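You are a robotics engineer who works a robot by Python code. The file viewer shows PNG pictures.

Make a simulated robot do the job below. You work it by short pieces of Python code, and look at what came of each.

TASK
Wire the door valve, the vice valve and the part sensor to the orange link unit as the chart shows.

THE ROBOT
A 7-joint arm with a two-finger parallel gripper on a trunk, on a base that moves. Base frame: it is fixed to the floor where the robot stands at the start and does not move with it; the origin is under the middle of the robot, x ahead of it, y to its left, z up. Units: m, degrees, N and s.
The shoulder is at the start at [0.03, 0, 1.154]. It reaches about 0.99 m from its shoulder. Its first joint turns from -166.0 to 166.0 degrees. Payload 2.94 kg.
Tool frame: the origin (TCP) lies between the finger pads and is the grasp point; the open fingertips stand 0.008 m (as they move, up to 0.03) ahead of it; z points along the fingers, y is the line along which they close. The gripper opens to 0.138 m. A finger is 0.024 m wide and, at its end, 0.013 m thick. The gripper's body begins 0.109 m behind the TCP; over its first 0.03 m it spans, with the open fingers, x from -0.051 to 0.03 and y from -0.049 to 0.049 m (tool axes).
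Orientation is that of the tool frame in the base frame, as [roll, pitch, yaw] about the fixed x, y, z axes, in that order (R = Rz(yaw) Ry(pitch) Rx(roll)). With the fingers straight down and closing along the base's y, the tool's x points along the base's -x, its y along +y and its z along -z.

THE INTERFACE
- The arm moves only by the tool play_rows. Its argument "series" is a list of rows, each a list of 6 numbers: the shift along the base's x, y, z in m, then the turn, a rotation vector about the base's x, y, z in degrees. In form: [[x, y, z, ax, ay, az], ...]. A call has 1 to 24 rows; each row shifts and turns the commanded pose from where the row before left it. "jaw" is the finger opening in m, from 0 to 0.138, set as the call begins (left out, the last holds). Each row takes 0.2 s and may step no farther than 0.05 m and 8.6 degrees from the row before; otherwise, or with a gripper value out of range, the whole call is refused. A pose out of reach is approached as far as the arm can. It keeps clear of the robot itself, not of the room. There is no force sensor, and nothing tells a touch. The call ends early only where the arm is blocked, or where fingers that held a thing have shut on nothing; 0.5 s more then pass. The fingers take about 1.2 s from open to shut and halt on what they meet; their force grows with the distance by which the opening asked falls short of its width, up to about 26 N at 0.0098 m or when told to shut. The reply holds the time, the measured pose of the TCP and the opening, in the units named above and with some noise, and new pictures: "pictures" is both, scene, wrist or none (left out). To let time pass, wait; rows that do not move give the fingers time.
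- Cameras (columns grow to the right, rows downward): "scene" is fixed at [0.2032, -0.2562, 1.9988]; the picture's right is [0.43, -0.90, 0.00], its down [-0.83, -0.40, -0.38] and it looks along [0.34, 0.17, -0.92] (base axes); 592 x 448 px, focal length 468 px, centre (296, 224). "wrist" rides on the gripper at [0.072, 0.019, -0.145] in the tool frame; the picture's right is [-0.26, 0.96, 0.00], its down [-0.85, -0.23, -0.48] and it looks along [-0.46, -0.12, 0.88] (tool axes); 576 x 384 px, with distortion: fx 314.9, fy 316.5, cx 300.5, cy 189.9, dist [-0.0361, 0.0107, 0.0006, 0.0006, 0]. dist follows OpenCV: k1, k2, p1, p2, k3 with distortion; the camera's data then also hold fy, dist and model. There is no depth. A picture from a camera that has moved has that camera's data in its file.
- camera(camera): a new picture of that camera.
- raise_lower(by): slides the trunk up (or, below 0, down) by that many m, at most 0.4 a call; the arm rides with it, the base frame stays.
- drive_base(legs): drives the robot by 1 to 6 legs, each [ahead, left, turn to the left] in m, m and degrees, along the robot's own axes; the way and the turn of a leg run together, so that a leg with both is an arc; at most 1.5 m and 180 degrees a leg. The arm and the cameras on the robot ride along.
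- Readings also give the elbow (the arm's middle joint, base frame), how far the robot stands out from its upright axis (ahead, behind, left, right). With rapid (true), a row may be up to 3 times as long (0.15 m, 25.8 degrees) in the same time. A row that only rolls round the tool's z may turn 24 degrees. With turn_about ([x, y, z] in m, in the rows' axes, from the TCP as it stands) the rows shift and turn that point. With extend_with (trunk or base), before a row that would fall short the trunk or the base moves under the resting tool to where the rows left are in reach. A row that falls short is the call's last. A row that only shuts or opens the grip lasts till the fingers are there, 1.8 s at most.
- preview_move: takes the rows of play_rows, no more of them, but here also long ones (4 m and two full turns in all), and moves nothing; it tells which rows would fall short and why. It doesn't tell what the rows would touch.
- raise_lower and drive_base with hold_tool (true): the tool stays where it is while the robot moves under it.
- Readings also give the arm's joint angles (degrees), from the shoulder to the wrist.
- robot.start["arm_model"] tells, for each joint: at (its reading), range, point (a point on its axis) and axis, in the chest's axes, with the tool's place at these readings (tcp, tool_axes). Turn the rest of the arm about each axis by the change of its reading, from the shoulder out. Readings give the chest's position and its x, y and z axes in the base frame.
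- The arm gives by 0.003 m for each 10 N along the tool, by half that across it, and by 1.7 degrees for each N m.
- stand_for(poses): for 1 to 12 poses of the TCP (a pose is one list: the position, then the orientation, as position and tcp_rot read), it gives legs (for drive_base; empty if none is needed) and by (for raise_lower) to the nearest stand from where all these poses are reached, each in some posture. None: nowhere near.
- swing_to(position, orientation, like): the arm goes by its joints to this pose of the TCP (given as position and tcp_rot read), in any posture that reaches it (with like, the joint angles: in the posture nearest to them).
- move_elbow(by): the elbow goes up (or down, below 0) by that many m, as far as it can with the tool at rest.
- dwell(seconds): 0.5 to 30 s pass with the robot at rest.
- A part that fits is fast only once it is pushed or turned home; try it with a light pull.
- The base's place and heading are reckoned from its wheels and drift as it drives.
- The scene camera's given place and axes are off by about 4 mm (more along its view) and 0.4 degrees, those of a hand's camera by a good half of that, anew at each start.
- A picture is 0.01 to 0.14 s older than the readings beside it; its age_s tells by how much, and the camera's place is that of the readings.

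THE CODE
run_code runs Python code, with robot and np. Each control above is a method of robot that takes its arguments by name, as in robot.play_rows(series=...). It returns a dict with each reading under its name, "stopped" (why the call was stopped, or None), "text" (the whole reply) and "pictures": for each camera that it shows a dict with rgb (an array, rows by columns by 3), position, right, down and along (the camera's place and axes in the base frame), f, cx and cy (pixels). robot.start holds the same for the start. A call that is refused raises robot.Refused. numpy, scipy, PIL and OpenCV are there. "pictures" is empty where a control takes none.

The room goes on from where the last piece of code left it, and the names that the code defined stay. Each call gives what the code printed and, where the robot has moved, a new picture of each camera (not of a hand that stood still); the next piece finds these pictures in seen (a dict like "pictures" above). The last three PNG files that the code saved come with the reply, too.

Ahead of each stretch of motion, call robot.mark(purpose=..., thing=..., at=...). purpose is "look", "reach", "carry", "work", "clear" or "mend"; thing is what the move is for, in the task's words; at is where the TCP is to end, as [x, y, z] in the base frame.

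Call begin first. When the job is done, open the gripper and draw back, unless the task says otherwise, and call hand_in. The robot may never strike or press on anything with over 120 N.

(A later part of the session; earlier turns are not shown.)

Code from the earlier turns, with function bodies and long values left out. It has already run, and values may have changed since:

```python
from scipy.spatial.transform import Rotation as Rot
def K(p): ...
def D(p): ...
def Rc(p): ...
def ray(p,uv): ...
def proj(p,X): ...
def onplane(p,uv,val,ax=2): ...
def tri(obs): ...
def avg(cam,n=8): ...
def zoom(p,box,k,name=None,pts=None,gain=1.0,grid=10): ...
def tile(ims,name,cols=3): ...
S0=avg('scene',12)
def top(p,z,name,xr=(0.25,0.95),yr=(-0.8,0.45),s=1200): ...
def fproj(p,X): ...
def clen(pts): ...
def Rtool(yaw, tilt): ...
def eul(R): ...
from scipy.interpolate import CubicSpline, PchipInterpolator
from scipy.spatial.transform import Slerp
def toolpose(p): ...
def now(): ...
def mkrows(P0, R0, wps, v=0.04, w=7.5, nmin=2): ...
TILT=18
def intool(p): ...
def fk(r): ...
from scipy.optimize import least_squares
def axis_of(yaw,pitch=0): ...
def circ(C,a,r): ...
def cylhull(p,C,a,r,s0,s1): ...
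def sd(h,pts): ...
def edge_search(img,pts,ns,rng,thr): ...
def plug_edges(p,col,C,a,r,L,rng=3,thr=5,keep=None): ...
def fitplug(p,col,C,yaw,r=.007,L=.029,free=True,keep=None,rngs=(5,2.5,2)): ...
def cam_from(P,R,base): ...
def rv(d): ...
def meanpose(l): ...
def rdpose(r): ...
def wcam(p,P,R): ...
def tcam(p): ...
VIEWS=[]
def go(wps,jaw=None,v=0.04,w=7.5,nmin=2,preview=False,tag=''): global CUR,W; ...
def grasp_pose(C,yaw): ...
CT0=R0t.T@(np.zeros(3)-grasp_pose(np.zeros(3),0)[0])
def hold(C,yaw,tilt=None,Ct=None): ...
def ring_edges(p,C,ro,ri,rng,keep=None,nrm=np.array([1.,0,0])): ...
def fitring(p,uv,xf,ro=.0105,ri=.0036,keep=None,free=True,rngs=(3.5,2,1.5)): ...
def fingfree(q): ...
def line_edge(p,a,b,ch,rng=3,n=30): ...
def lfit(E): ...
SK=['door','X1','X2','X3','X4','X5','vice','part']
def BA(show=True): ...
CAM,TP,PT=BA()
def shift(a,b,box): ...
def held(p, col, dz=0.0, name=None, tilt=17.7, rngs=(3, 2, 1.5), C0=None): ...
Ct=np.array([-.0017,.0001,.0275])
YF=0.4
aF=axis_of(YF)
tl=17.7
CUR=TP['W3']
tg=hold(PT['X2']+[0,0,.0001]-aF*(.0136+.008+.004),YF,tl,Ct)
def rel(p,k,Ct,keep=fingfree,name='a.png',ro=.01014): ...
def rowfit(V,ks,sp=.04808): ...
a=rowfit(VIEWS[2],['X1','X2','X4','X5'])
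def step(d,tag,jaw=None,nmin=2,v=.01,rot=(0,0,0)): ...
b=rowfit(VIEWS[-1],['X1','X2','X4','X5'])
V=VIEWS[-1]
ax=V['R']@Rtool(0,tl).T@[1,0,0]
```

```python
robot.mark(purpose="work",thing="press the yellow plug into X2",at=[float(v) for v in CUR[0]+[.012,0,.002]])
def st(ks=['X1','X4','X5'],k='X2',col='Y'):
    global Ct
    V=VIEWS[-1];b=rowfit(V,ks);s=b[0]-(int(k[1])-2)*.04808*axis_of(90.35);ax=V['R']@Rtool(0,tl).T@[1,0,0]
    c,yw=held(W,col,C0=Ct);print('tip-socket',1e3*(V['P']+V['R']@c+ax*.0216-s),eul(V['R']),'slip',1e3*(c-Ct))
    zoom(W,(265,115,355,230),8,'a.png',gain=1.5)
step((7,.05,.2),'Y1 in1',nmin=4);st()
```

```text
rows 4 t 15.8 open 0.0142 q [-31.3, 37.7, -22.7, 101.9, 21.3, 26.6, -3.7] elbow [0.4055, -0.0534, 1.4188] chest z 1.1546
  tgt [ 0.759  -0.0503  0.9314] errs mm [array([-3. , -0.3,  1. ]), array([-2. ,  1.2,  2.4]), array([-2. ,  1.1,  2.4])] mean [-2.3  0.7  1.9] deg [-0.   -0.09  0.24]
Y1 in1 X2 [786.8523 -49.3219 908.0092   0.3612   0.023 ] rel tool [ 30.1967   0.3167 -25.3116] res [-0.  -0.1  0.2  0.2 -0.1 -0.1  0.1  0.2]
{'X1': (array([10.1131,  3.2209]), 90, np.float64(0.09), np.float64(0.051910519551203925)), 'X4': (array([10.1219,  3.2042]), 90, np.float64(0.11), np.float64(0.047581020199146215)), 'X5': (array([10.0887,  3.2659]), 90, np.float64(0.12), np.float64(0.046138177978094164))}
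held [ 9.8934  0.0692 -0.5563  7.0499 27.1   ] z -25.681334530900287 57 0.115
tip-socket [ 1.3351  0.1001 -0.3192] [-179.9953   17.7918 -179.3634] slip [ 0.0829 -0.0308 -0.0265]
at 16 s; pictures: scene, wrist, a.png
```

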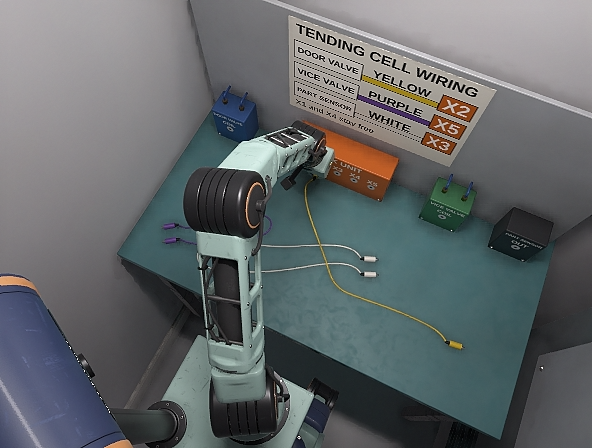

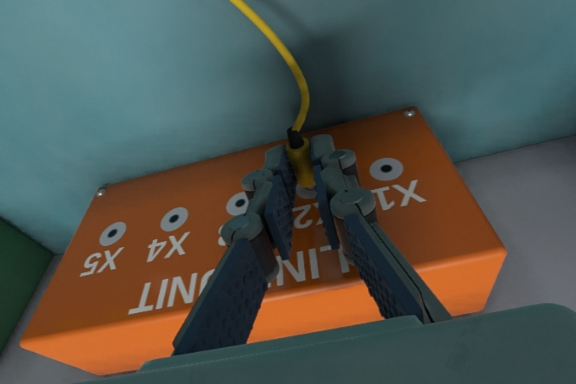

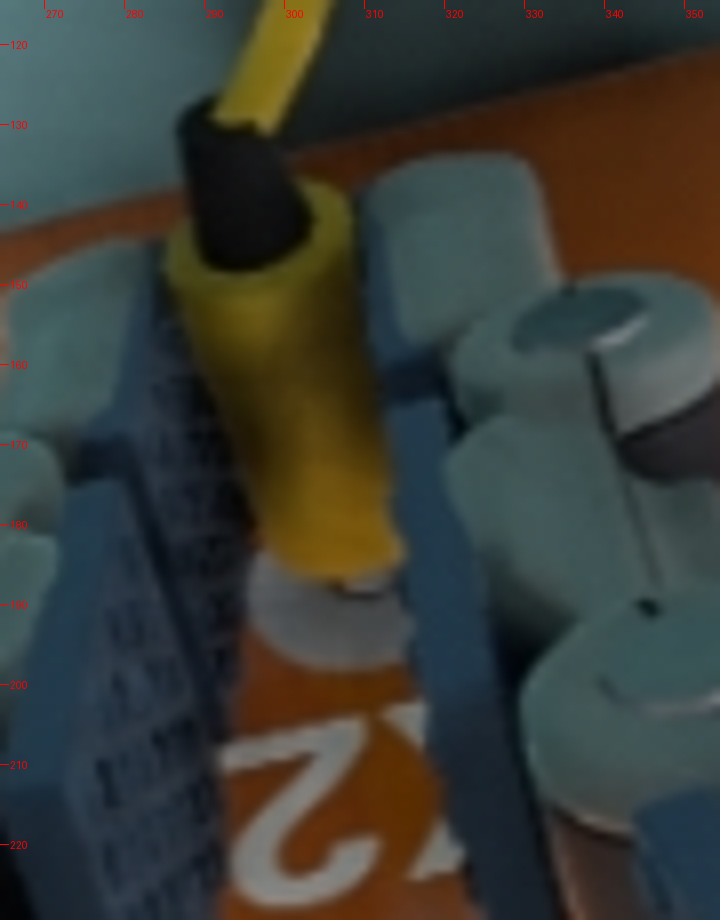

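```python
print(VIEWS[-1]['r']['text'])
step((4,0,0.1),'Y1 in2',nmin=3);st();print(VIEWS[-1]['r']['text'])
```

```text
time: 15.8
position: [0.757, -0.0491, 0.9338]
tcp_rot: [180.0, 17.8, -179.4]
opening: 0.0142
joint angles: [-31.3, 37.7, -22.7, 101.9, 21.3, 26.6, -3.7]
elbow: [0.4055, -0.0534, 1.4188]
joints allow a turn about the tool's z of: [210.0, -230.0]
trunk travel left (down, up): [-0.374, 0.079]
robot x, y, heading: [0.161, -0.1689, -0.3]
stands out: [0.617, 0.283, 0.283, 0.283]
chest position: [0.159, -0.1684, 1.1546]
chest axes: [[1.0, -0.0053, 0.0008], [0.0053, 1.0, -0.0001], [-0.0008, 0.0001, 1.0]]
rows 3 t 16.6 open 0.0142 q [-31.0, 38.1, -22.6, 101.0, 21.3, 27.4, -3.6] elbow [0.4096, -0.0529, 1.4195] chest z 1.1546
  tgt [ 0.763  -0.0503  0.9315] errs mm [array([-3.9,  0.7,  2.6]), array([-3.2, -0.1,  1.8]), array([-3.8,  1.4,  2.6])] mean [-3.6  0.7  2.3] deg [0.01 0.22 0.23]
Y1 in2 X2 [787.4634 -49.3002 908.359    0.3463   0.0152] rel tool [ 28.1163   0.3415 -25.4741] res [-0.   0.   0.  -0.1 -0.   0.1 -0.   0.1]
{'X1': (array([10.0854,  3.1797]), 90, np.float64(0.09), np.float64(0.052363895102000985)), 'X4': (array([10.0592,  3.2254]), 90, np.float64(0.09), np.float64(0.04780972161683148)), 'X5': (array([10.0532,  3.2882]), 90, np.float64(0.09), np.float64(0.04646744151876139))}
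held [ 9.7658  0.0721 -0.3952  7.0499 27.1   ] z -25.681334530900287 57 0.12
tip-socket [ 3.1492  0.0827 -0.3259] [ 179.9868   17.483  -179.3694] slip [ 0.2045 -0.0279 -0.0653]
time: 16.6
position: [0.7598, -0.0504, 0.9333]
tcp_rot: [-180.0, 17.5, -179.4]
opening: 0.0142
joint angles: [-31.0, 38.1, -22.6, 101.0, 21.3, 27.4, -3.6]
elbow: [0.4096, -0.0529, 1.4195]
joints allow a turn about the tool's z of: [210.0, -230.0]
trunk travel left (down, up): [-0.374, 0.079]
robot x, y, heading: [0.161, -0.1689, -0.3]
stands out: [0.619, 0.283, 0.283, 0.283]
chest position: [0.1585, -0.1685, 1.1546]
chest axes: [[1.0, -0.0053, 0.0013], [0.0053, 1.0, 0.0], [-0.0013, 0.0, 1.0]]
at 17 s; pictures: scene, wrist, a.png
```

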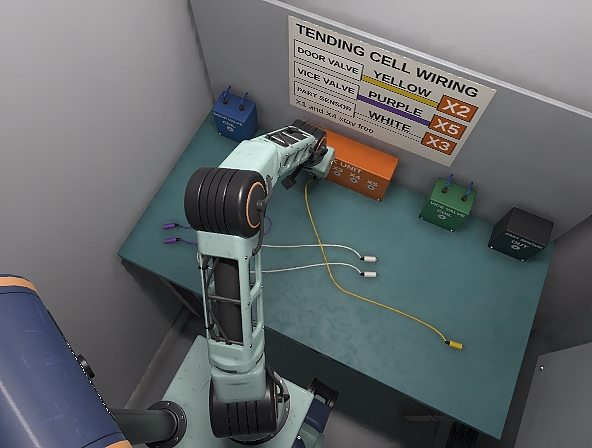

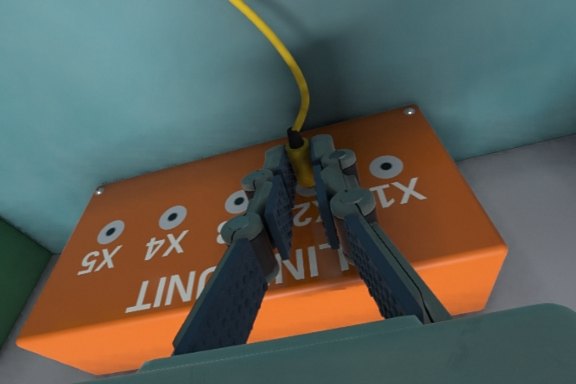

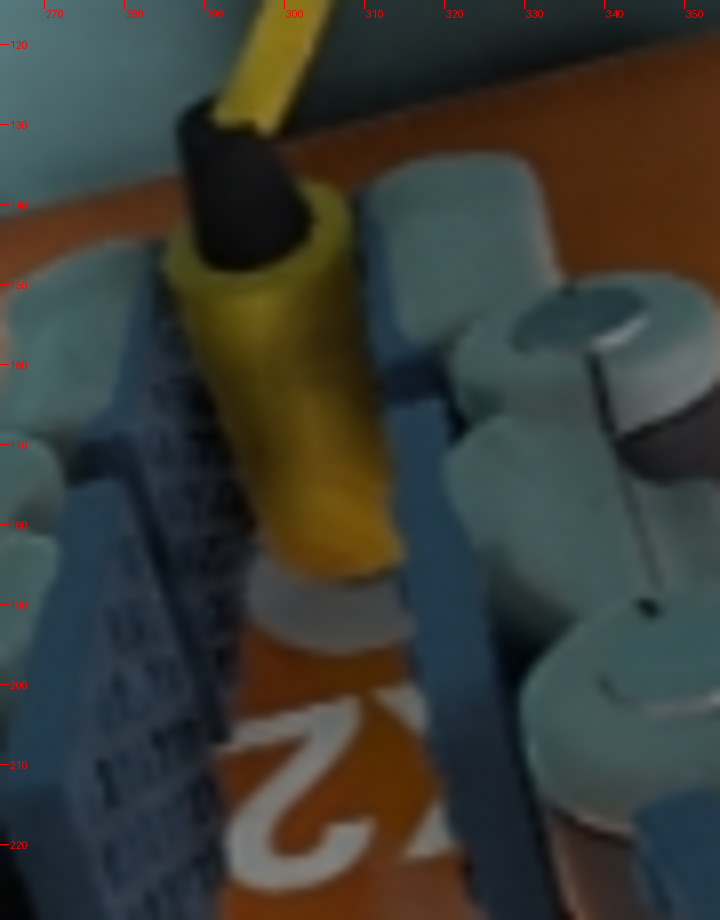

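```python
def chest(): r=VIEWS[-1]['r'];print('chest',r['chest position'],r['chest axes'][0])
step((7,0.05,0),'Y1 in3',nmin=3);st();chest()
```

```text
rows 3 t 17.3 open 0.0142 q [-30.5, 38.9, -22.5, 99.5, 21.2, 28.5, -3.6] elbow [0.413, -0.0528, 1.415] chest z 1.1539
  tgt [ 0.77   -0.0503  0.9315] errs mm [array([-6.3, -0.8,  2.7]), array([-5.3, -0. ,  2.7]), array([-5.6,  0.9,  1.5])] mean [-5.7  0.   2.3] deg [0.02 0.58 0.21]
Y1 in3 X2 [787.4379 -49.9397 908.3948   0.3586   0.0095] rel tool [ 23.1974   0.3089 -25.4178] res [-0.  -0.   0.1  0.1 -0.1 -0.1  0.   0.1]
{'X1': (array([10.0923,  3.2271]), 90, np.float64(0.1), np.float64(0.05336327362288824)), 'X4': (array([10.0665,  3.2046]), 90, np.float64(0.09), np.float64(0.04865002909101451)), 'X5': (array([10.0687,  3.2297]), 90, np.float64(0.11), np.float64(0.04730932880848311))}
held [ 9.7869  0.0671 -0.227   7.0499 27.1   ] z -25.681334530900287 57 0.19
tip-socket [ 7.9235  0.104  -0.5821] [ 179.9699   17.1161 -179.3962] slip [ 0.1844 -0.0329 -0.0588]
chest [0.1585, -0.1683, 1.1539] [1.0, -0.0053, 0.0018]
at 17 s; pictures: scene, wrist, a.png
```

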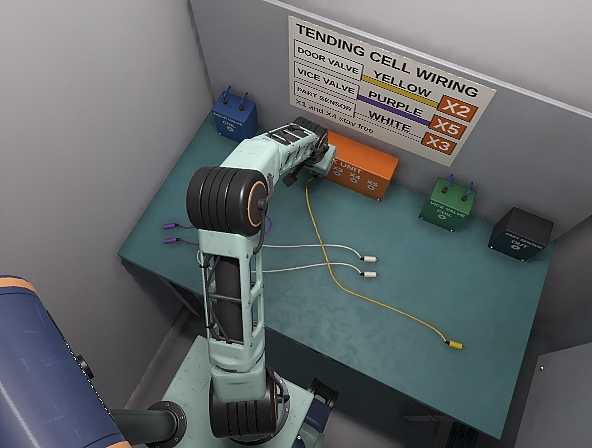

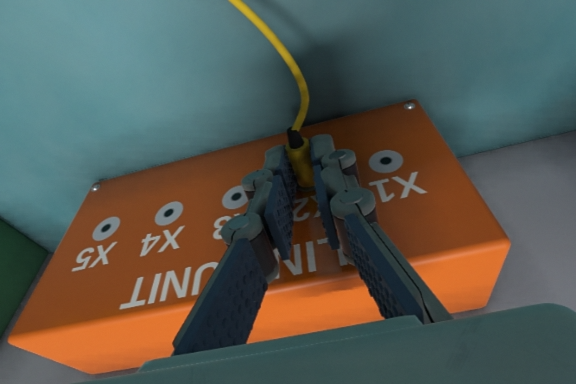

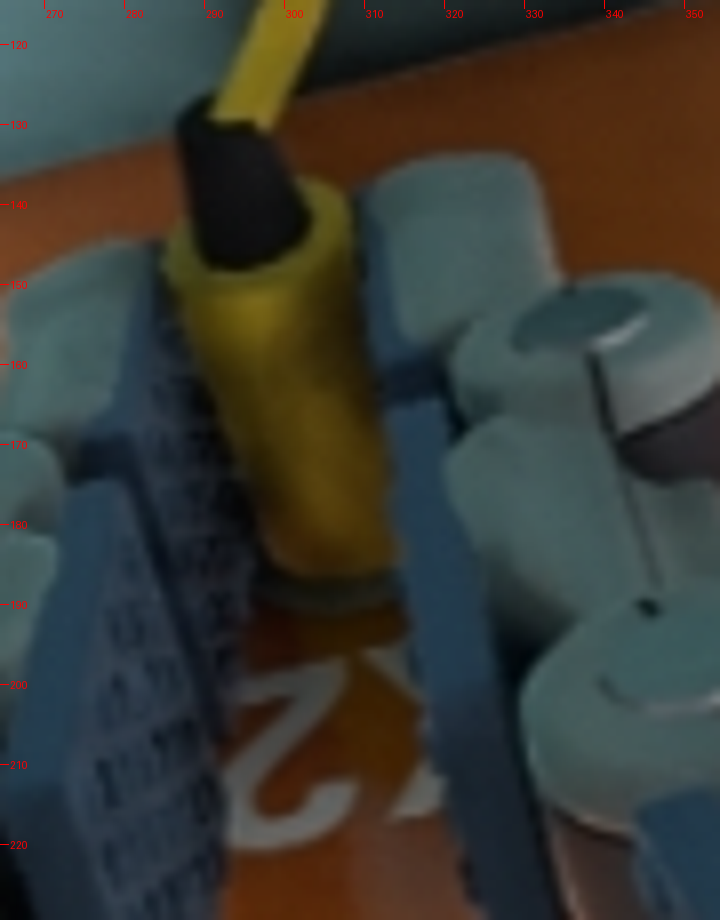

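```python
step((2,0,0),'Y1 in4',nmin=2);st();chest()
print(shift(VIEWS[-2]['W'],W,(90,195,200,275)),shift(VIEWS[-2]['W'],W,(288,140,306,156)))
```

```text
rows 2 t 18.0 open 0.0142 q [-30.4, 39.1, -22.5, 99.0, 21.2, 29.1, -3.5] elbow [0.4127, -0.0547, 1.4138] chest z 1.1539
  tgt [ 0.772  -0.0503  0.9315] errs mm [array([-5.6, -0.1,  2.7]), array([-6.8,  0.1,  2.6]), array([-6.9,  1.3,  1.8])] mean [-6.4  0.4  2.4] deg [0.02 0.81 0.17]
Y1 in4 X2 [788.3341 -49.6209 908.5943   0.3465   0.0051] rel tool [ 22.7963   0.2253 -25.2809] res [-0.  -0.1  0.1  0.2 -0.1 -0.2 -0.   0. ]
{'X1': (array([10.0273,  3.2128]), 90, np.float64(0.08), np.float64(0.05349491406610721)), 'X4': (array([9.9888, 3.2165]), 90, np.float64(0.09), np.float64(0.048673764213531666)), 'X5': (array([10.0018,  3.1911]), 90, np.float64(0.1), np.float64(0.04737780526484057))}
held [ 9.627   0.0306 -0.5159  7.0499 27.1   ] z -25.681334530900287 58 0.219
tip-socket [ 8.0646  0.1274 -0.8368] [ 179.969    16.8946 -179.4361] slip [ 0.3367 -0.0694 -0.1075]
chest [0.1583, -0.1682, 1.1539] [1.0, -0.0053, 0.0021]
(array([-0.4837,  0.0436]), 0.998) (array([ 0.0843, -0.3702]), 0.992)
at 18 s; pictures: scene, wrist, a.png
```

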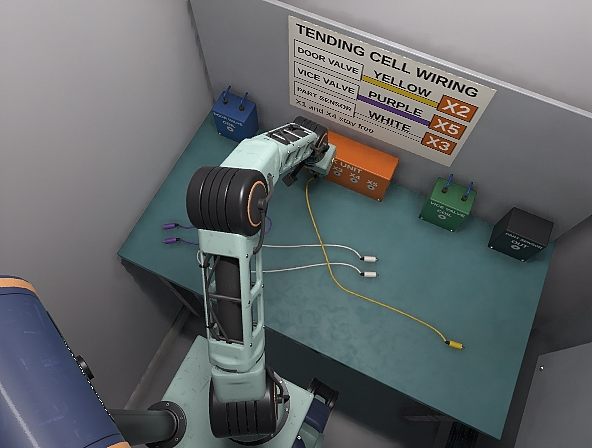

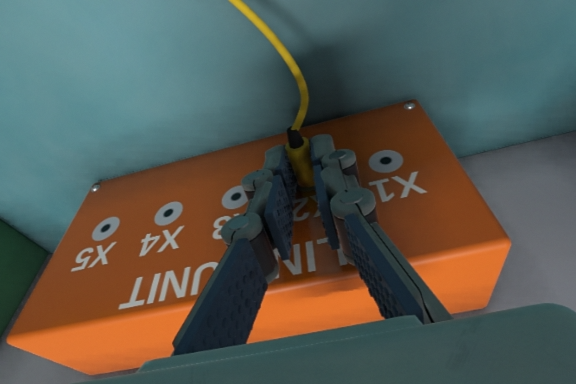

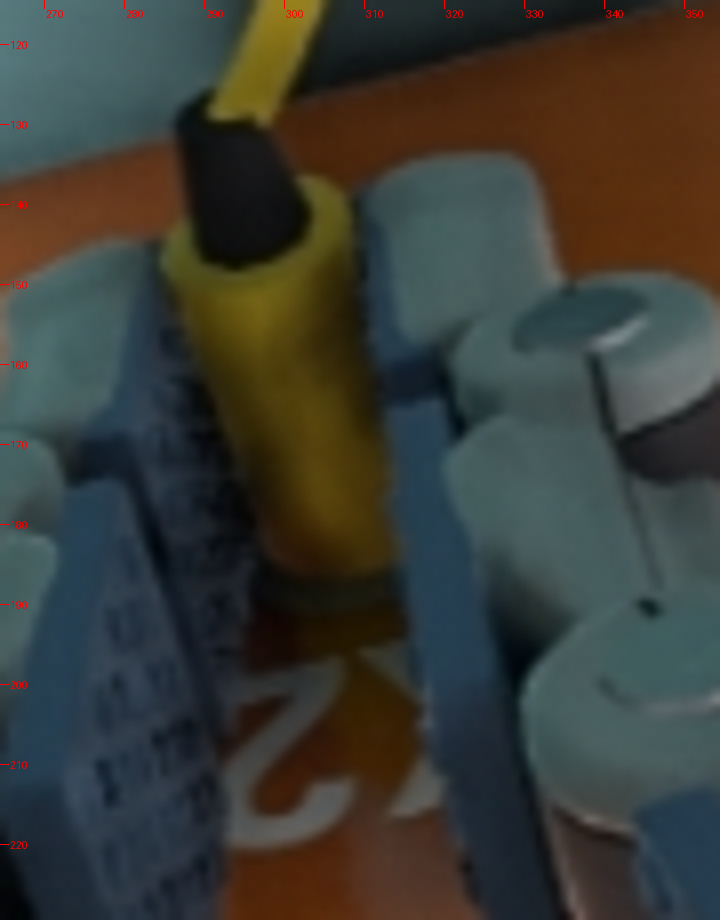

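```python
robot.mark(purpose="work",thing="light pull on the yellow plug in X2",at=[float(v) for v in CUR[0]+[-.0106,0,.002]])
step((-10.6,-.07,0),'Y1 pull',nmin=4);st();chest()
print(shift(VIEWS[-2]['W'],W,(90,195,200,275)),shift(VIEWS[-2]['W'],W,(288,140,306,156)),shift(VIEWS[-2]['W'],W,(295,194,313,224)))
```

```text
rows 4 t 18.9 open 0.0142 q [-30.9, 38.3, -22.5, 100.9, 21.2, 26.7, -3.5] elbow [0.4073, -0.0547, 1.416] chest z 1.1549
  tgt [ 0.7614 -0.0503  0.9315] errs mm [array([ 2.6, -0.8,  1.3]), array([ 2.4,  1. , -0.4]), array([2. , 0.4, 1.5])] mean [2.4 0.2 0.8] deg [-0.05 -0.31  0.21]
Y1 pull X2 [787.084  -49.913  907.5266   0.4469  -0.0391] rel tool [ 23.3552   0.2131 -24.7878] res [-0.   0.   0.1  0.2 -0.1 -0.2  0.5 -0.3]
{'X1': (array([10.1233,  3.2507]), 90, np.float64(0.09), np.float64(0.053469347002620085)), 'X4': (array([10.0612,  3.213 ]), 90, np.float64(0.08), np.float64(0.048589993571750395)), 'X5': (array([10.0644,  3.2257]), 90, np.float64(0.09), np.float64(0.04726708989483686))}
held [ 9.5437  0.067  -0.2865  7.0498 27.1   ] z -25.681334530900287 53 0.152
tip-socket [ 7.9243  0.1612 -0.7254] [-179.9412   18.0088 -179.3733] slip [ 0.416  -0.033  -0.1328]
chest [0.1598, -0.1689, 1.1549] [1.0, -0.0055, -0.0001]
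(array([0.4658, 0.3298]), 0.99) (array([ 0.077 , -0.0341]), 0.993) (array([0.3195, 0.3385]), 0.952)
at 19 s; pictures: scene, wrist, a.png
```

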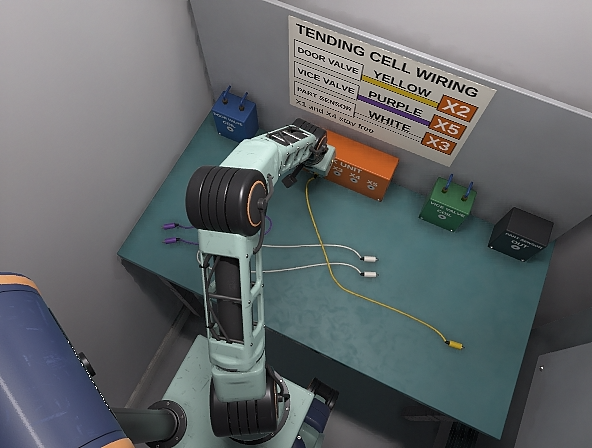

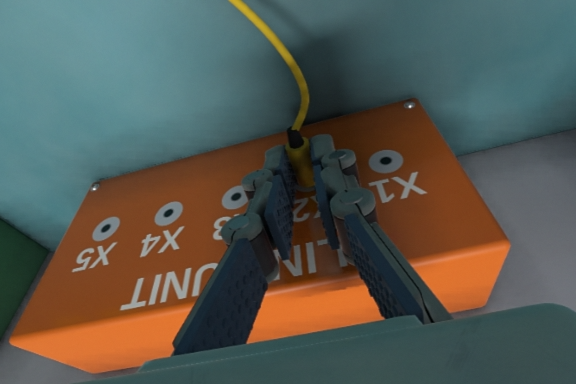

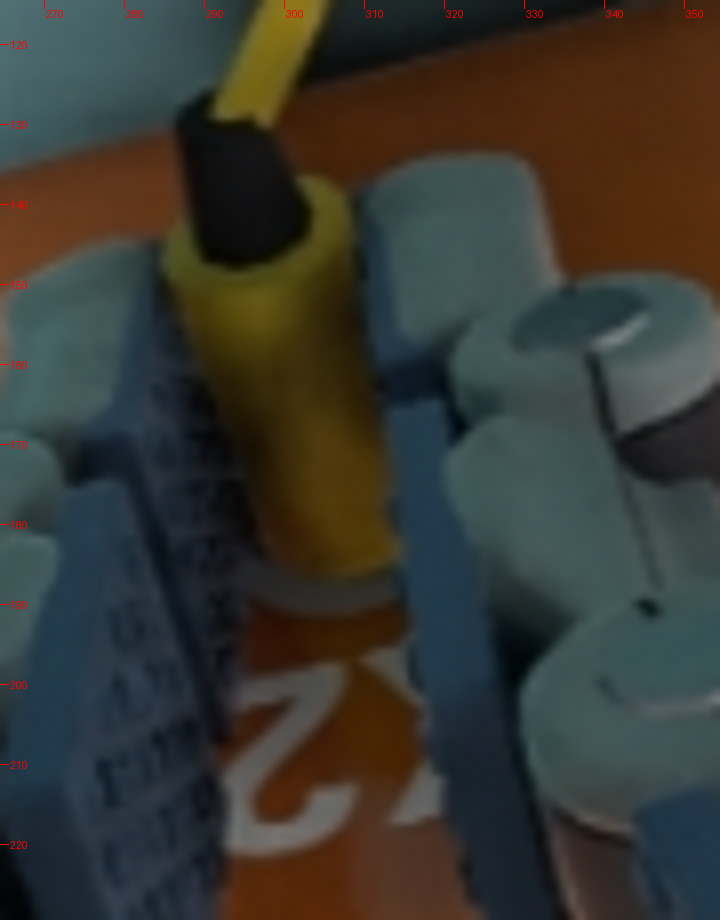

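```python
step((-1.2,0,0),'Y1 pull2',nmin=2);st();chest()
print(shift(VIEWS[-2]['W'],W,(90,195,200,275)),shift(VIEWS[-2]['W'],W,(288,140,306,156)),shift(VIEWS[-2]['W'],W,(295,194,313,224)))
zoom(W,(285,170,325,205),24,'b.png',gain=2.6,grid=5)
```

```text
rows 2 t 19.4 open 0.0142 q [-30.8, 38.1, -22.4, 101.1, 21.3, 26.4, -3.7] elbow [0.408, -0.056, 1.4206] chest z 1.1549
  tgt [ 0.7602 -0.0503  0.9315] errs mm [array([ 2.7, -1.7,  0.4]), array([ 3.5,  0.9, -0.5]), array([3.6, 0.3, 2.4])] mean [ 3.3 -0.2  0.7] deg [-0.02 -0.51  0.17]
Y1 pull2 X2 [786.8972 -50.2756 907.5738   0.3369  -0.0083] rel tool [ 23.4517   0.2139 -24.6678] res [-0.  -0.1  0.   0.3 -0.  -0.2 -0.1 -0.1]
{'X1': (array([10.1199,  3.2627]), 90, np.float64(0.08), np.float64(0.05340716558845828)), 'X4': (array([10.1058,  3.2499]), 90, np.float64(0.09), np.float64(0.04869673490603021)), 'X5': (array([10.108 ,  3.2331]), 90, np.float64(0.1), np.float64(0.04734521367460631))}
held [ 9.7916  0.0674 -0.3827  7.05   27.1001] z -25.681334530900287 55 0.157
tip-socket [ 8.1671  0.1595 -0.7306] [-179.9741   18.2146 -179.4177] slip [ 0.1799 -0.0326 -0.0574]
chest [0.1599, -0.1689, 1.1549] [1.0, -0.0054, -0.0004]
(array([-0.1031, -0.0737]), 0.999) (array([ 0.1039, -0.0267]), 0.997) (array([0.203 , 0.0954]), 0.995)
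at 19 s; pictures: scene, wrist, a.png, b.png
```

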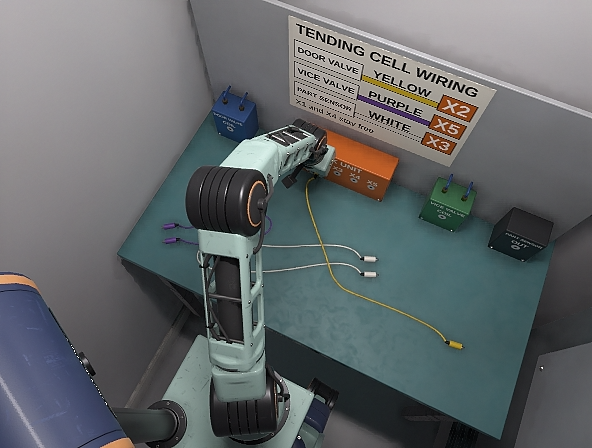

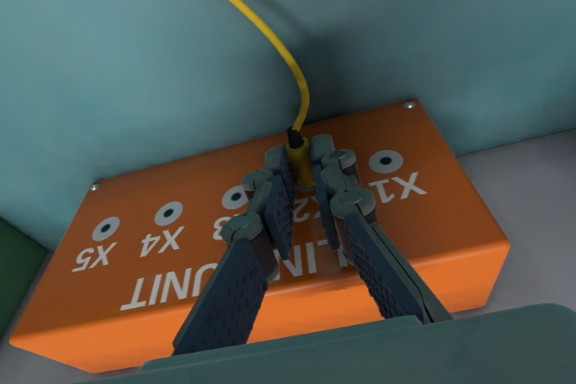

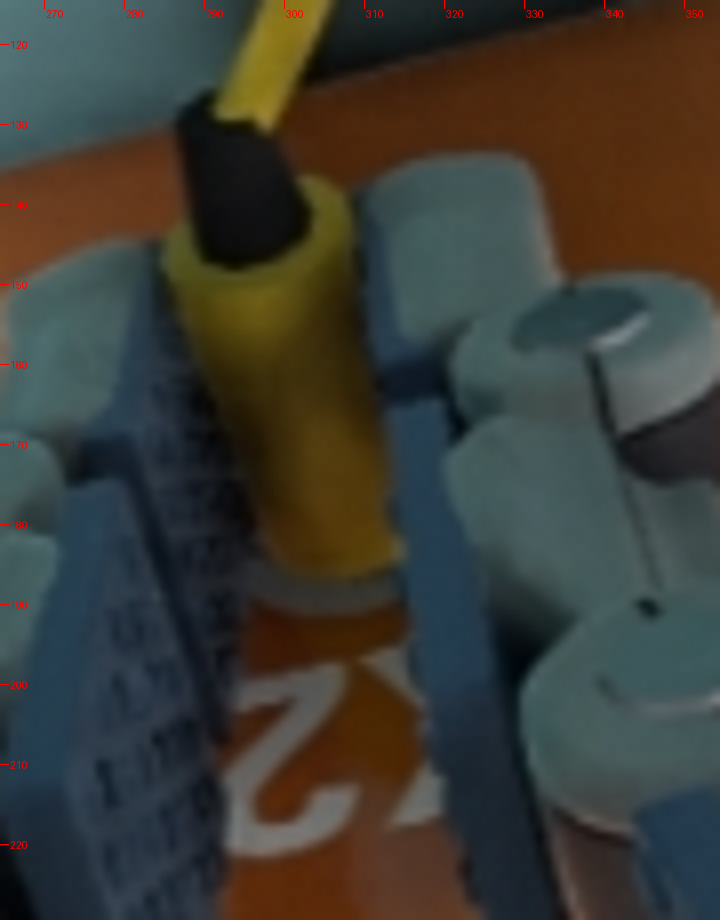

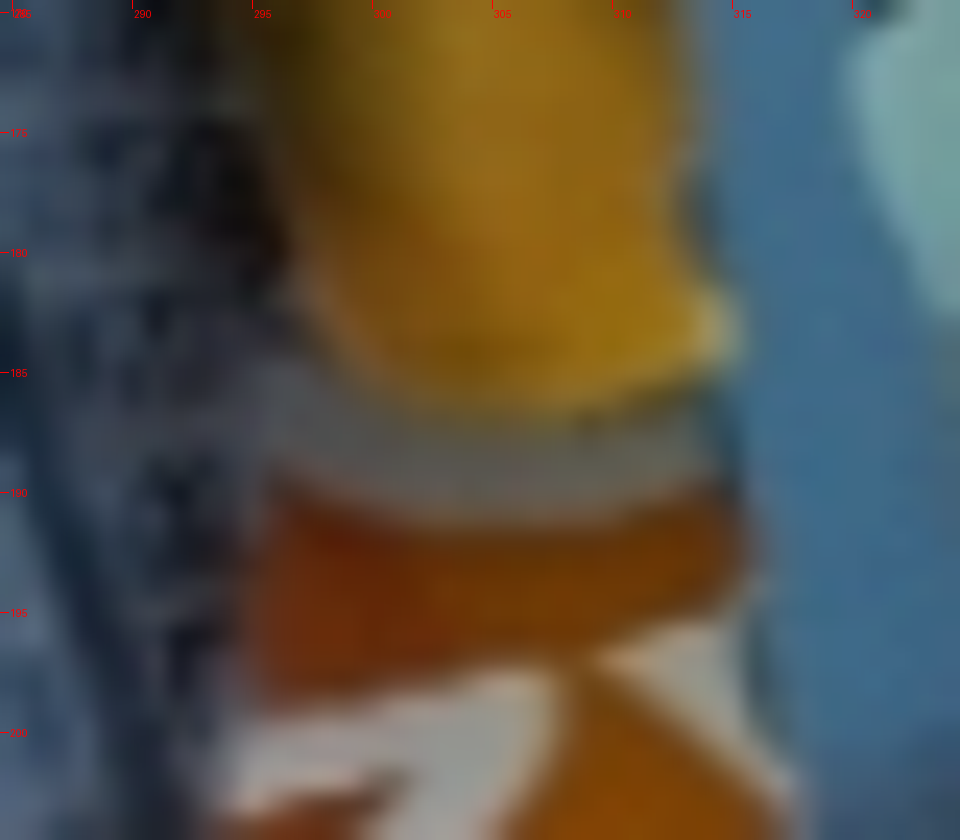

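```python
robot.mark(purpose="clear",thing="yellow plug in X2",at=[float(v) for v in CUR[0]+[-.02,0,.06]])
step((1.5,0,0),'Y1 open',jaw=.028,nmin=2)
def scn(n=6):
    s=avg('scene',n);c=CAM['S0'];return cam_from(c['position'],Rc(c),s)
S=scn()
def sshift(S,uv,h=10):
    u,v=int(uv[0]),int(uv[1]);return shift(S0,S,(u-h+3,v-7,u+h,v+7))
print(sshift(S,(456,345)),sshift(S,(370,258)),sshift(S,(370,274)))
x,E,e=fitplug(W,'Y',PT['X2']-aF*.0143,0);print(x,e);b=rowfit(VIEWS[-1],['X1','X4','X5'])
zoom(W,(265,115,355,230),8,'a.png',gain=1.8,pts=E)
```

```text
rows 2 t 20.2 open 0.0274 q [-31.0, 38.2, -22.7, 100.8, 21.0, 27.2, -3.4] elbow [0.4109, -0.053, 1.416] chest z 1.155
  tgt [ 0.7617 -0.0503  0.9315] errs mm [array([ 0.7, -0.7,  2.1]), array([1.6, 0.7, 2.4]), array([ 0.6, -0.5,  2.9])] mean [ 1.  -0.1  2.5] deg [-0.2  -0.1   0.23]
(array([-0.276 , -0.1541]), 0.993) (array([0.1636, 0.0345]), 0.998) (array([ 0.0708, -0.0179]), 0.998)
[773.0854 -49.9012   1.1594   7.021   27.7701] 0.08885569017013495
Y1 open X2 [787.1286 -49.6031 908.2839   0.3461  -0.0241] rel tool [ 24.4921   0.8802 -25.7079] res [ 0.  -0.  -0.   0.2  0.  -0.2 -0.  -0.2]
{'X1': (array([10.0418,  3.24  ]), 88, np.float64(0.14), np.float64(0.05271764926275889)), 'X4': (array([10.0944,  3.2268]), 90, np.float64(0.11), np.float64(0.0483777534149111)), 'X5': (array([10.081 ,  3.2501]), 90, np.float64(0.1), np.float64(0.0469578951881895))}
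at 20 s; pictures: scene, wrist, a.png
```

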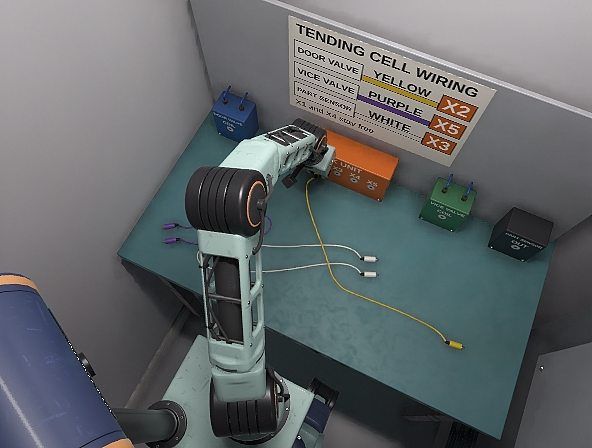

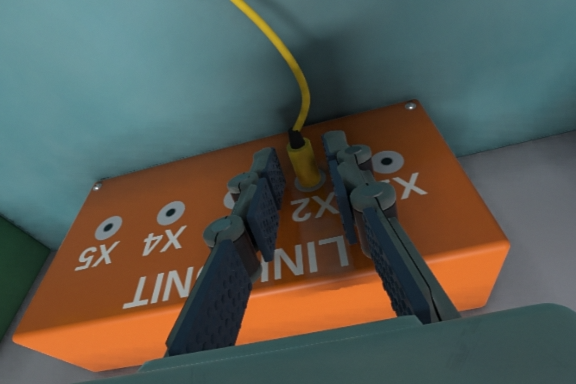

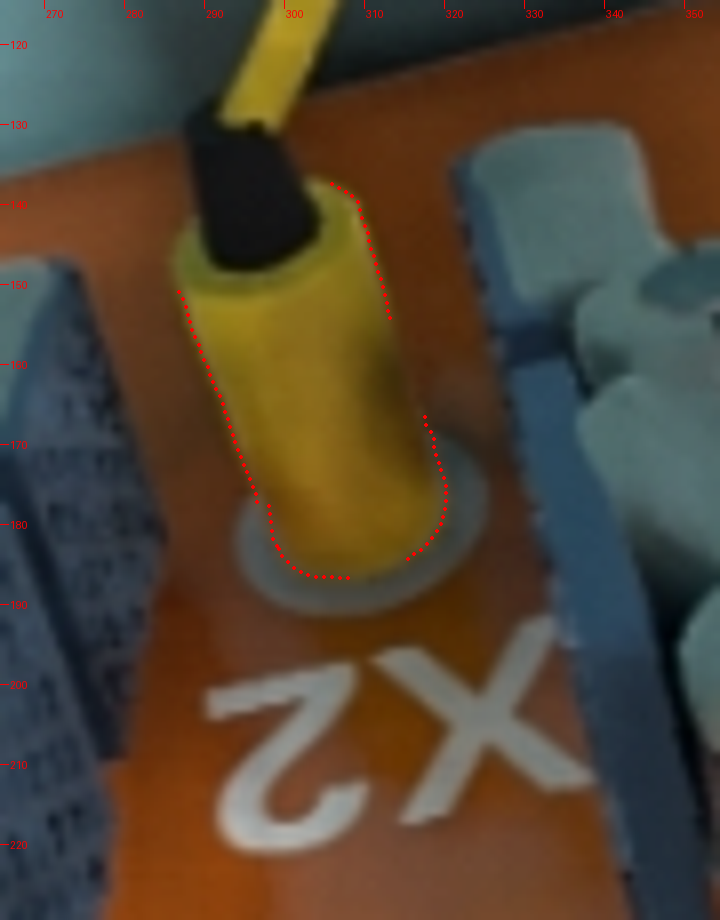

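```python
def mkrows(P0,R0,wps,v=0.04,w=7.5,nmin=2):
    Ps=np.array([P0]+[np.array(a,float) for a,_ in wps]);Rs=Rot.from_matrix([R0]+[b for _,b in wps])
    seg=[max(np.linalg.norm(Ps[i+1]-Ps[i])/v,np.degrees((Rs[i+1]*Rs[i].inv()).magnitude())/w,1e-3) for i in range(len(wps))]
    t=np.r_[0,np.cumsum(seg)];f=PchipInterpolator(t,Ps);sl=Slerp(t,Rs)
    n=max(nmin,int(np.ceil(t[-1]))+ (3 if t[-1]>2 else 1))
    while True:
        i=np.minimum(np.arange(n),np.arange(n)[::-1]);wt=np.array([.15,.45,.8,1])[np.minimum(i,3)];u=np.clip(np.r_[0,np.cumsum(wt)]/wt.sum()*t[-1],0,t[-1])
        P=f(u);R=sl(u)
        rows=np.array([np.r_[P[i+1]-P[i],(R[i+1]*R[i].inv()).as_rotvec(degrees=True)] for i in range(n)])
        if np.linalg.norm(rows[:,:3],axis=1).max()<0.0495 and np.linalg.norm(rows[:,3:],axis=1).max()<8.55: return rows.tolist()
        n+=1
def rebase():
    global CUR
    CUR=(VIEWS[-1]['P'],VIEWS[-1]['R'])
def back(pose,d): return pose[0]-d*pose[1][:,2],pose[1]
def L(a): return [round(float(v),4) for v in a]
rebase();ZP=.8560
def grasp_pose(C,yaw):
    R=Rtool(yaw,TILT);return np.array(C)-R@CT0,R
Cp=np.array([.5134,-.5328,ZP]);yaw=-85.2;G=grasp_pose(Cp,yaw)
wps=[back(CUR,.05),hold((.63,-.29,.99),-42),back(G,.045)]
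robot.mark(purpose="reach",thing="yellow cable's second plug",at=L(G[0]))
go(wps,tag='Y2 above')
x,E,e=fitplug(W,'Y',Cp,yaw);print(x,e)
zoom(W,(240,90,370,210),7,'a.png',pts=E,gain=1.5)
S=scn();zoom(S,(285,135,395,215),10,'b.png',gain=1.3)
```

```text
rows 19 t 24.6 open 0.0274 q [0.9, 34.5, -45.2, 121.8, 29.9, 21.9, 20.0] elbow [0.4132, -0.197, 1.4371] chest z 1.1548
  tgt [ 0.5114 -0.5087  0.9252] errs mm [array([-0.9,  0.2,  0.7]), array([-0.2,  1.5, -0.3]), array([-0.4,  0.8,  0.1])] mean [-0.5  0.8  0.2] deg [-0.02 -0.11  0.1 ]
[ 513.2733 -532.0454  -82.6654    7.128    26.962 ] 0.08458470424298525
at 25 s; pictures: scene, wrist, a.png, b.png
```

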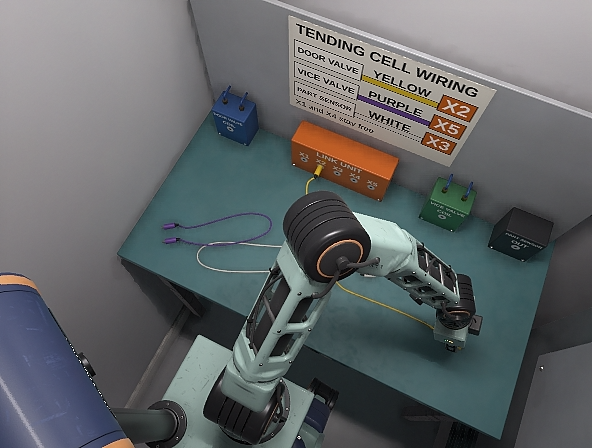

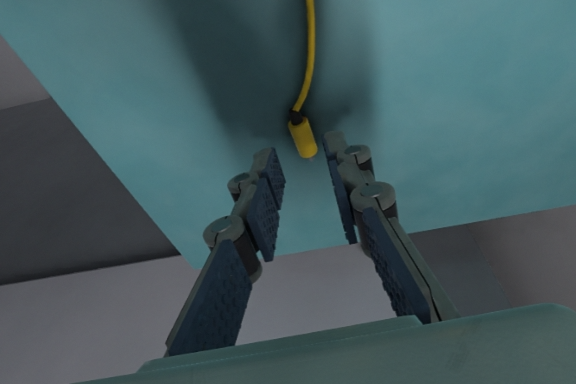

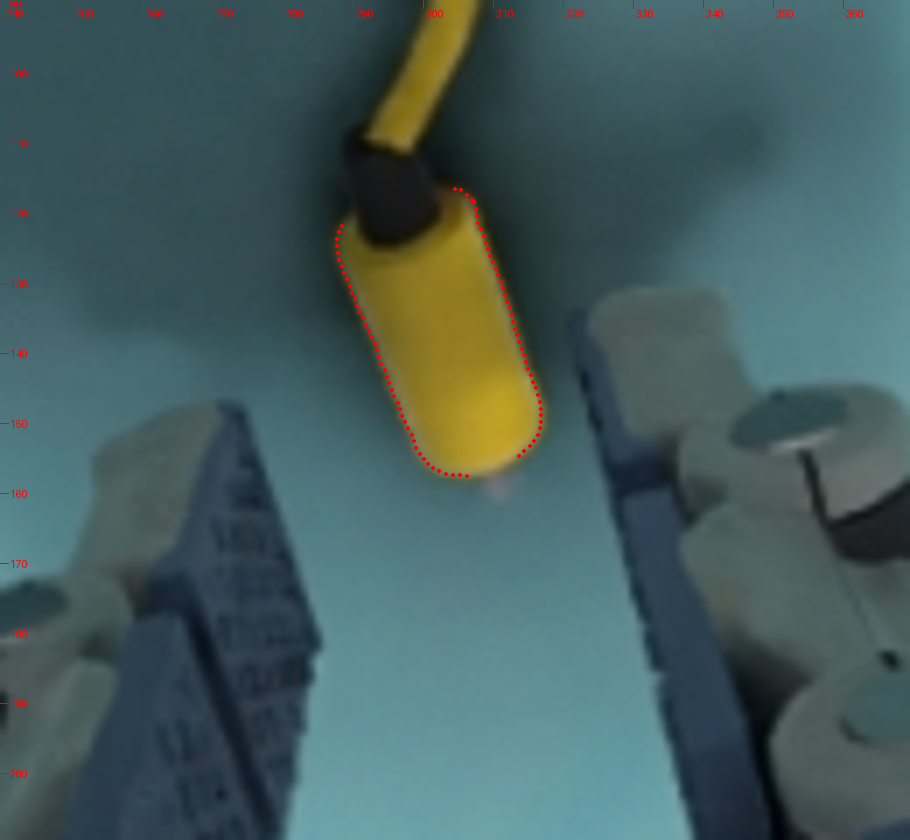

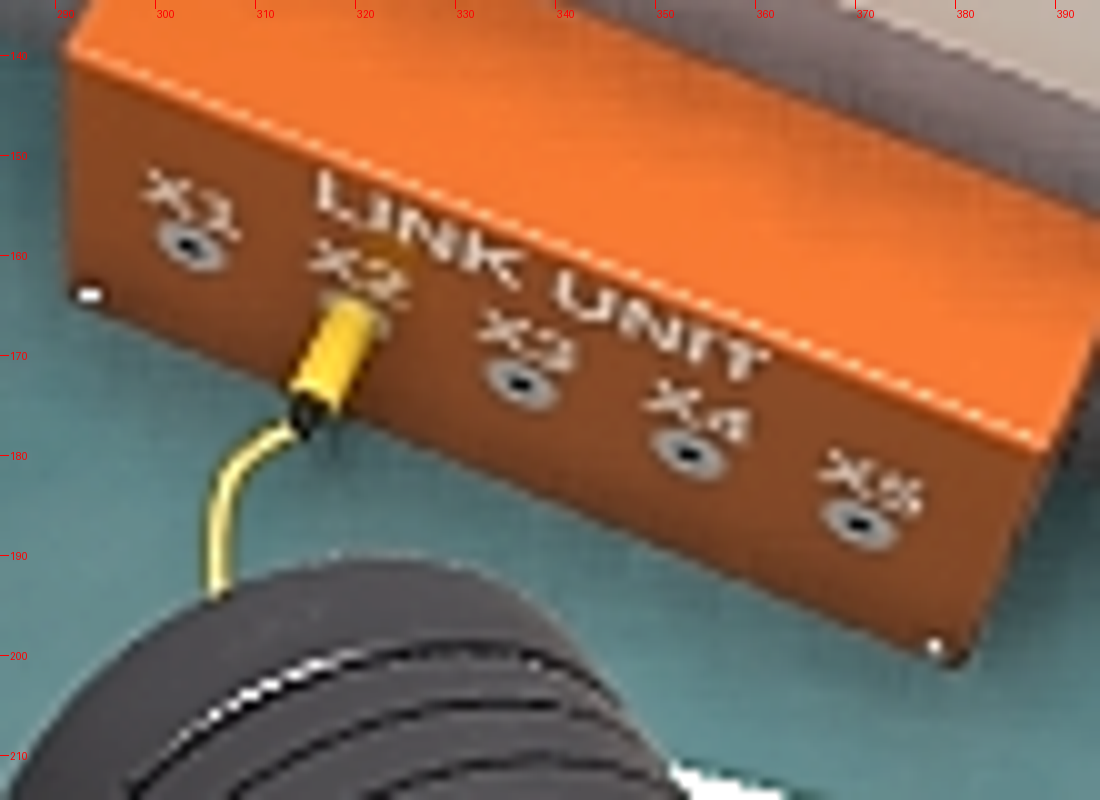

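```python
def pick(col,x,tag):
    global Ct,tl,Cp,yaw
    Cp=np.array([x[0]/1e3,x[1]/1e3,ZP]);yaw=x[2];G=grasp_pose(Cp,yaw)
    go([G],v=.02,tag=tag+' at')
    x,E,e=fitplug(W,col,Cp,yaw);V=VIEWS[-1];c=V['R'].T@(np.array([x[0]/1e3,x[1]/1e3,ZP])-V['P']);print(x,e,'off',1e3*(c-CT0))
    zoom(W,(240,100,370,220),6,'b.png',pts=E,gain=1.6)
    if np.abs(c-CT0).max()>.0022 or abs(x[2]-yaw)>4: print('NOT CLOSED');return
    shut(col,c,tag)
def shut(col,c,tag):
    global Ct,tl
    go([],jaw=0.0,nmin=1,tag=tag+' shut')
    tl=np.mean([eul(v['R'])[1] for v in VIEWS[-2:]]);zl=ZP-np.mean([v['P'][2] for v in VIEWS[-2:]])
    Rl=Rtool(0,tl);cl=Rl@c;cl[1]=0;cl[0]-=(zl-cl[2])*.85;cl[2]=zl
    Ct,yw=held(W,col,C0=Rl.T@cl,tilt=tl,name='a.png');print('Ct',Ct,'tilt',tl)
pick('Y',x,'Y2')
```

```text
rows 6 t 26.1 open 0.0274 q [10.1, 38.7, -35.9, 120.6, 33.3, 15.8, 14.2] elbow [0.4318, -0.2306, 1.42] chest z 1.1548
  tgt [ 0.512  -0.5219  0.8824] errs mm [array([-1.2,  0.4,  0.2]), array([-0.4,  2. , -0.4]), array([-0.9,  1.2, -0.1])] mean [-0.8  1.2 -0.1] deg [-0.13  0.15 -0.29]
[ 512.5702 -531.3279  -82.5958    7.1065   26.5599] 0.06916947510431726 off [-0.4274  0.1984  0.0655]
rows 1 t 26.9 open 0.0139 q [10.1, 38.7, -35.9, 120.6, 33.3, 15.8, 14.2] elbow [0.4318, -0.2306, 1.42] chest z 1.1548
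  tgt [ 0.512  -0.5219  0.8824] errs mm [array([-1.2,  0.3,  0.1]), array([-0.5,  2. , -0.5]), array([-0.9,  1.1, -0.1])] mean [-0.9  1.1 -0.2] deg [-0.12  0.15 -0.29]
held [10.3745  0.3152 -0.555   7.0497 27.1   ] z -26.306264790407432 58 0.149
Ct [-0.0017  0.0003  0.0282] tilt 18.105709771534766
at 27 s; pictures: scene, wrist, b.png, a.png
```

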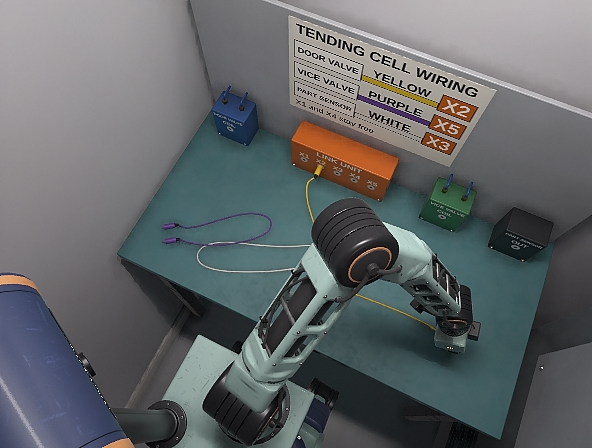

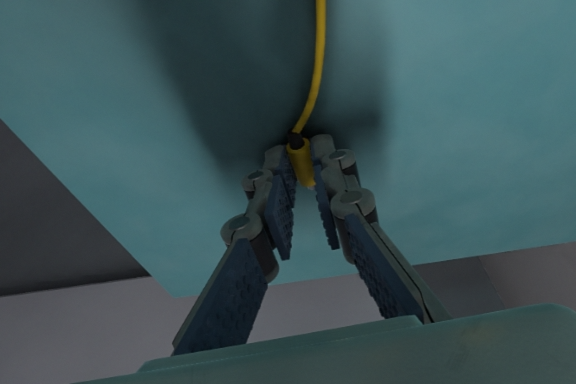

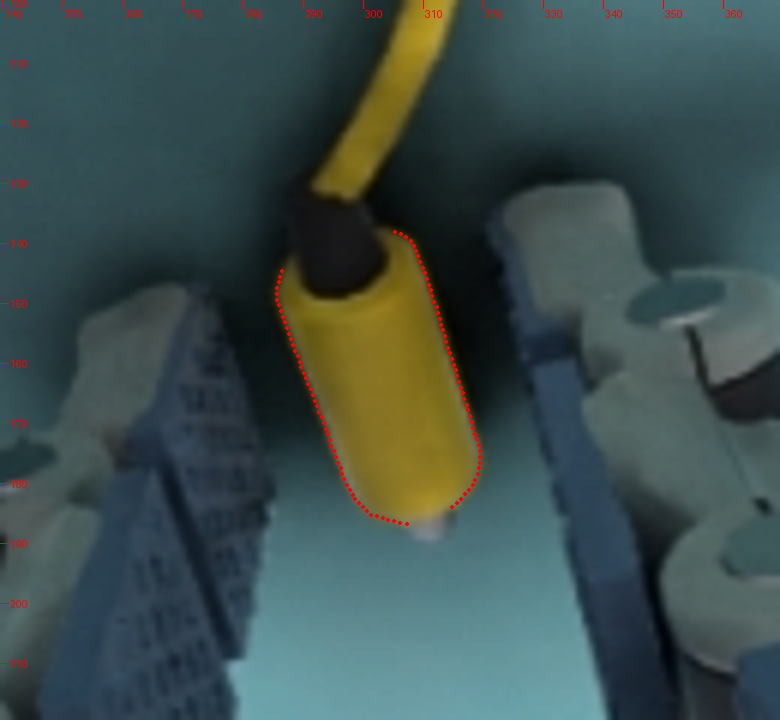

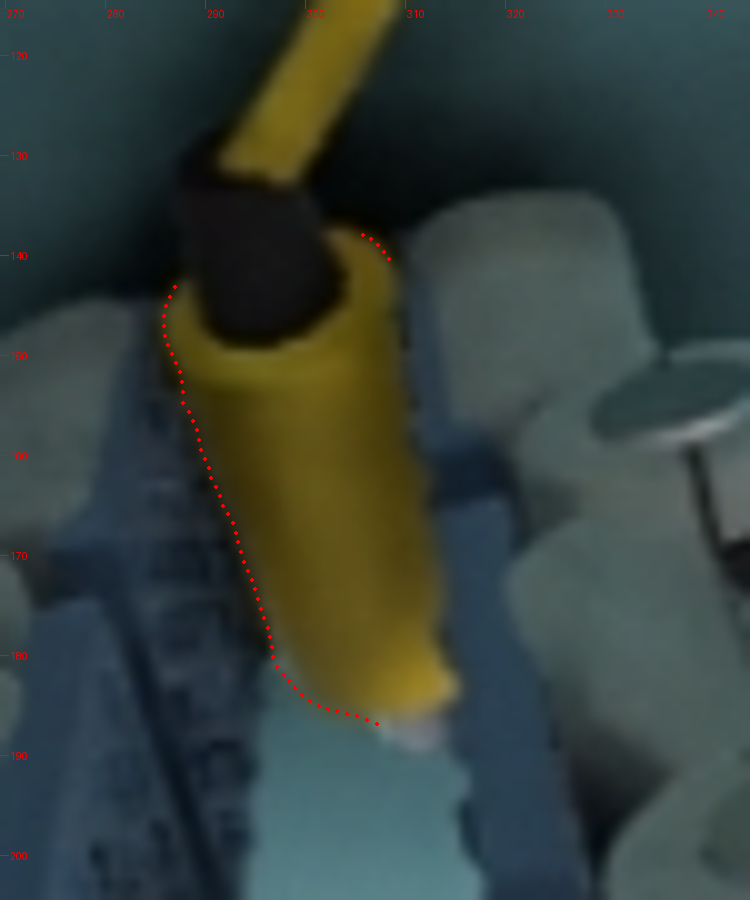

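```python
for k in SK: PT[k]=PT[k]+[.0003,0,.0004]
def pre(k,gap=.014): return hold(PT[k]-aF*(.0216+gap),YF,tl,Ct)
rebase()
wps=[hold((.52,-.515,.915),-78),hold((.60,-.17,.99),-40),hold((.70,.175,.94),-5),pre('door')]
go(wps,preview=True)
robot.mark(purpose="carry",thing="yellow cable's plug to the door valve",at=L(wps[-1][0]))
go(wps,tag='Y2 pre')
zoom(W,(160,90,460,330),5,'a.png',grid=20,gain=1.5)
```

```text
25 every row is in reach
rows 25 t 32.8 open 0.0139 q [-55.7, 53.1, -27.1, 73.7, 14.9, 42.8, 30.7] elbow [0.3777, 0.0724, 1.3447] chest z 1.1545
  tgt [0.7394 0.2221 0.9346] errs mm [array([ 2.4, -2.1, -1. ]), array([ 1.6, -1.1, -1.6]), array([ 1.9, -0.2, -0.4])] mean [ 1.9 -1.1 -1. ] deg [0.36 0.11 0.17]
at 33 s; pictures: scene, wrist, a.png
```

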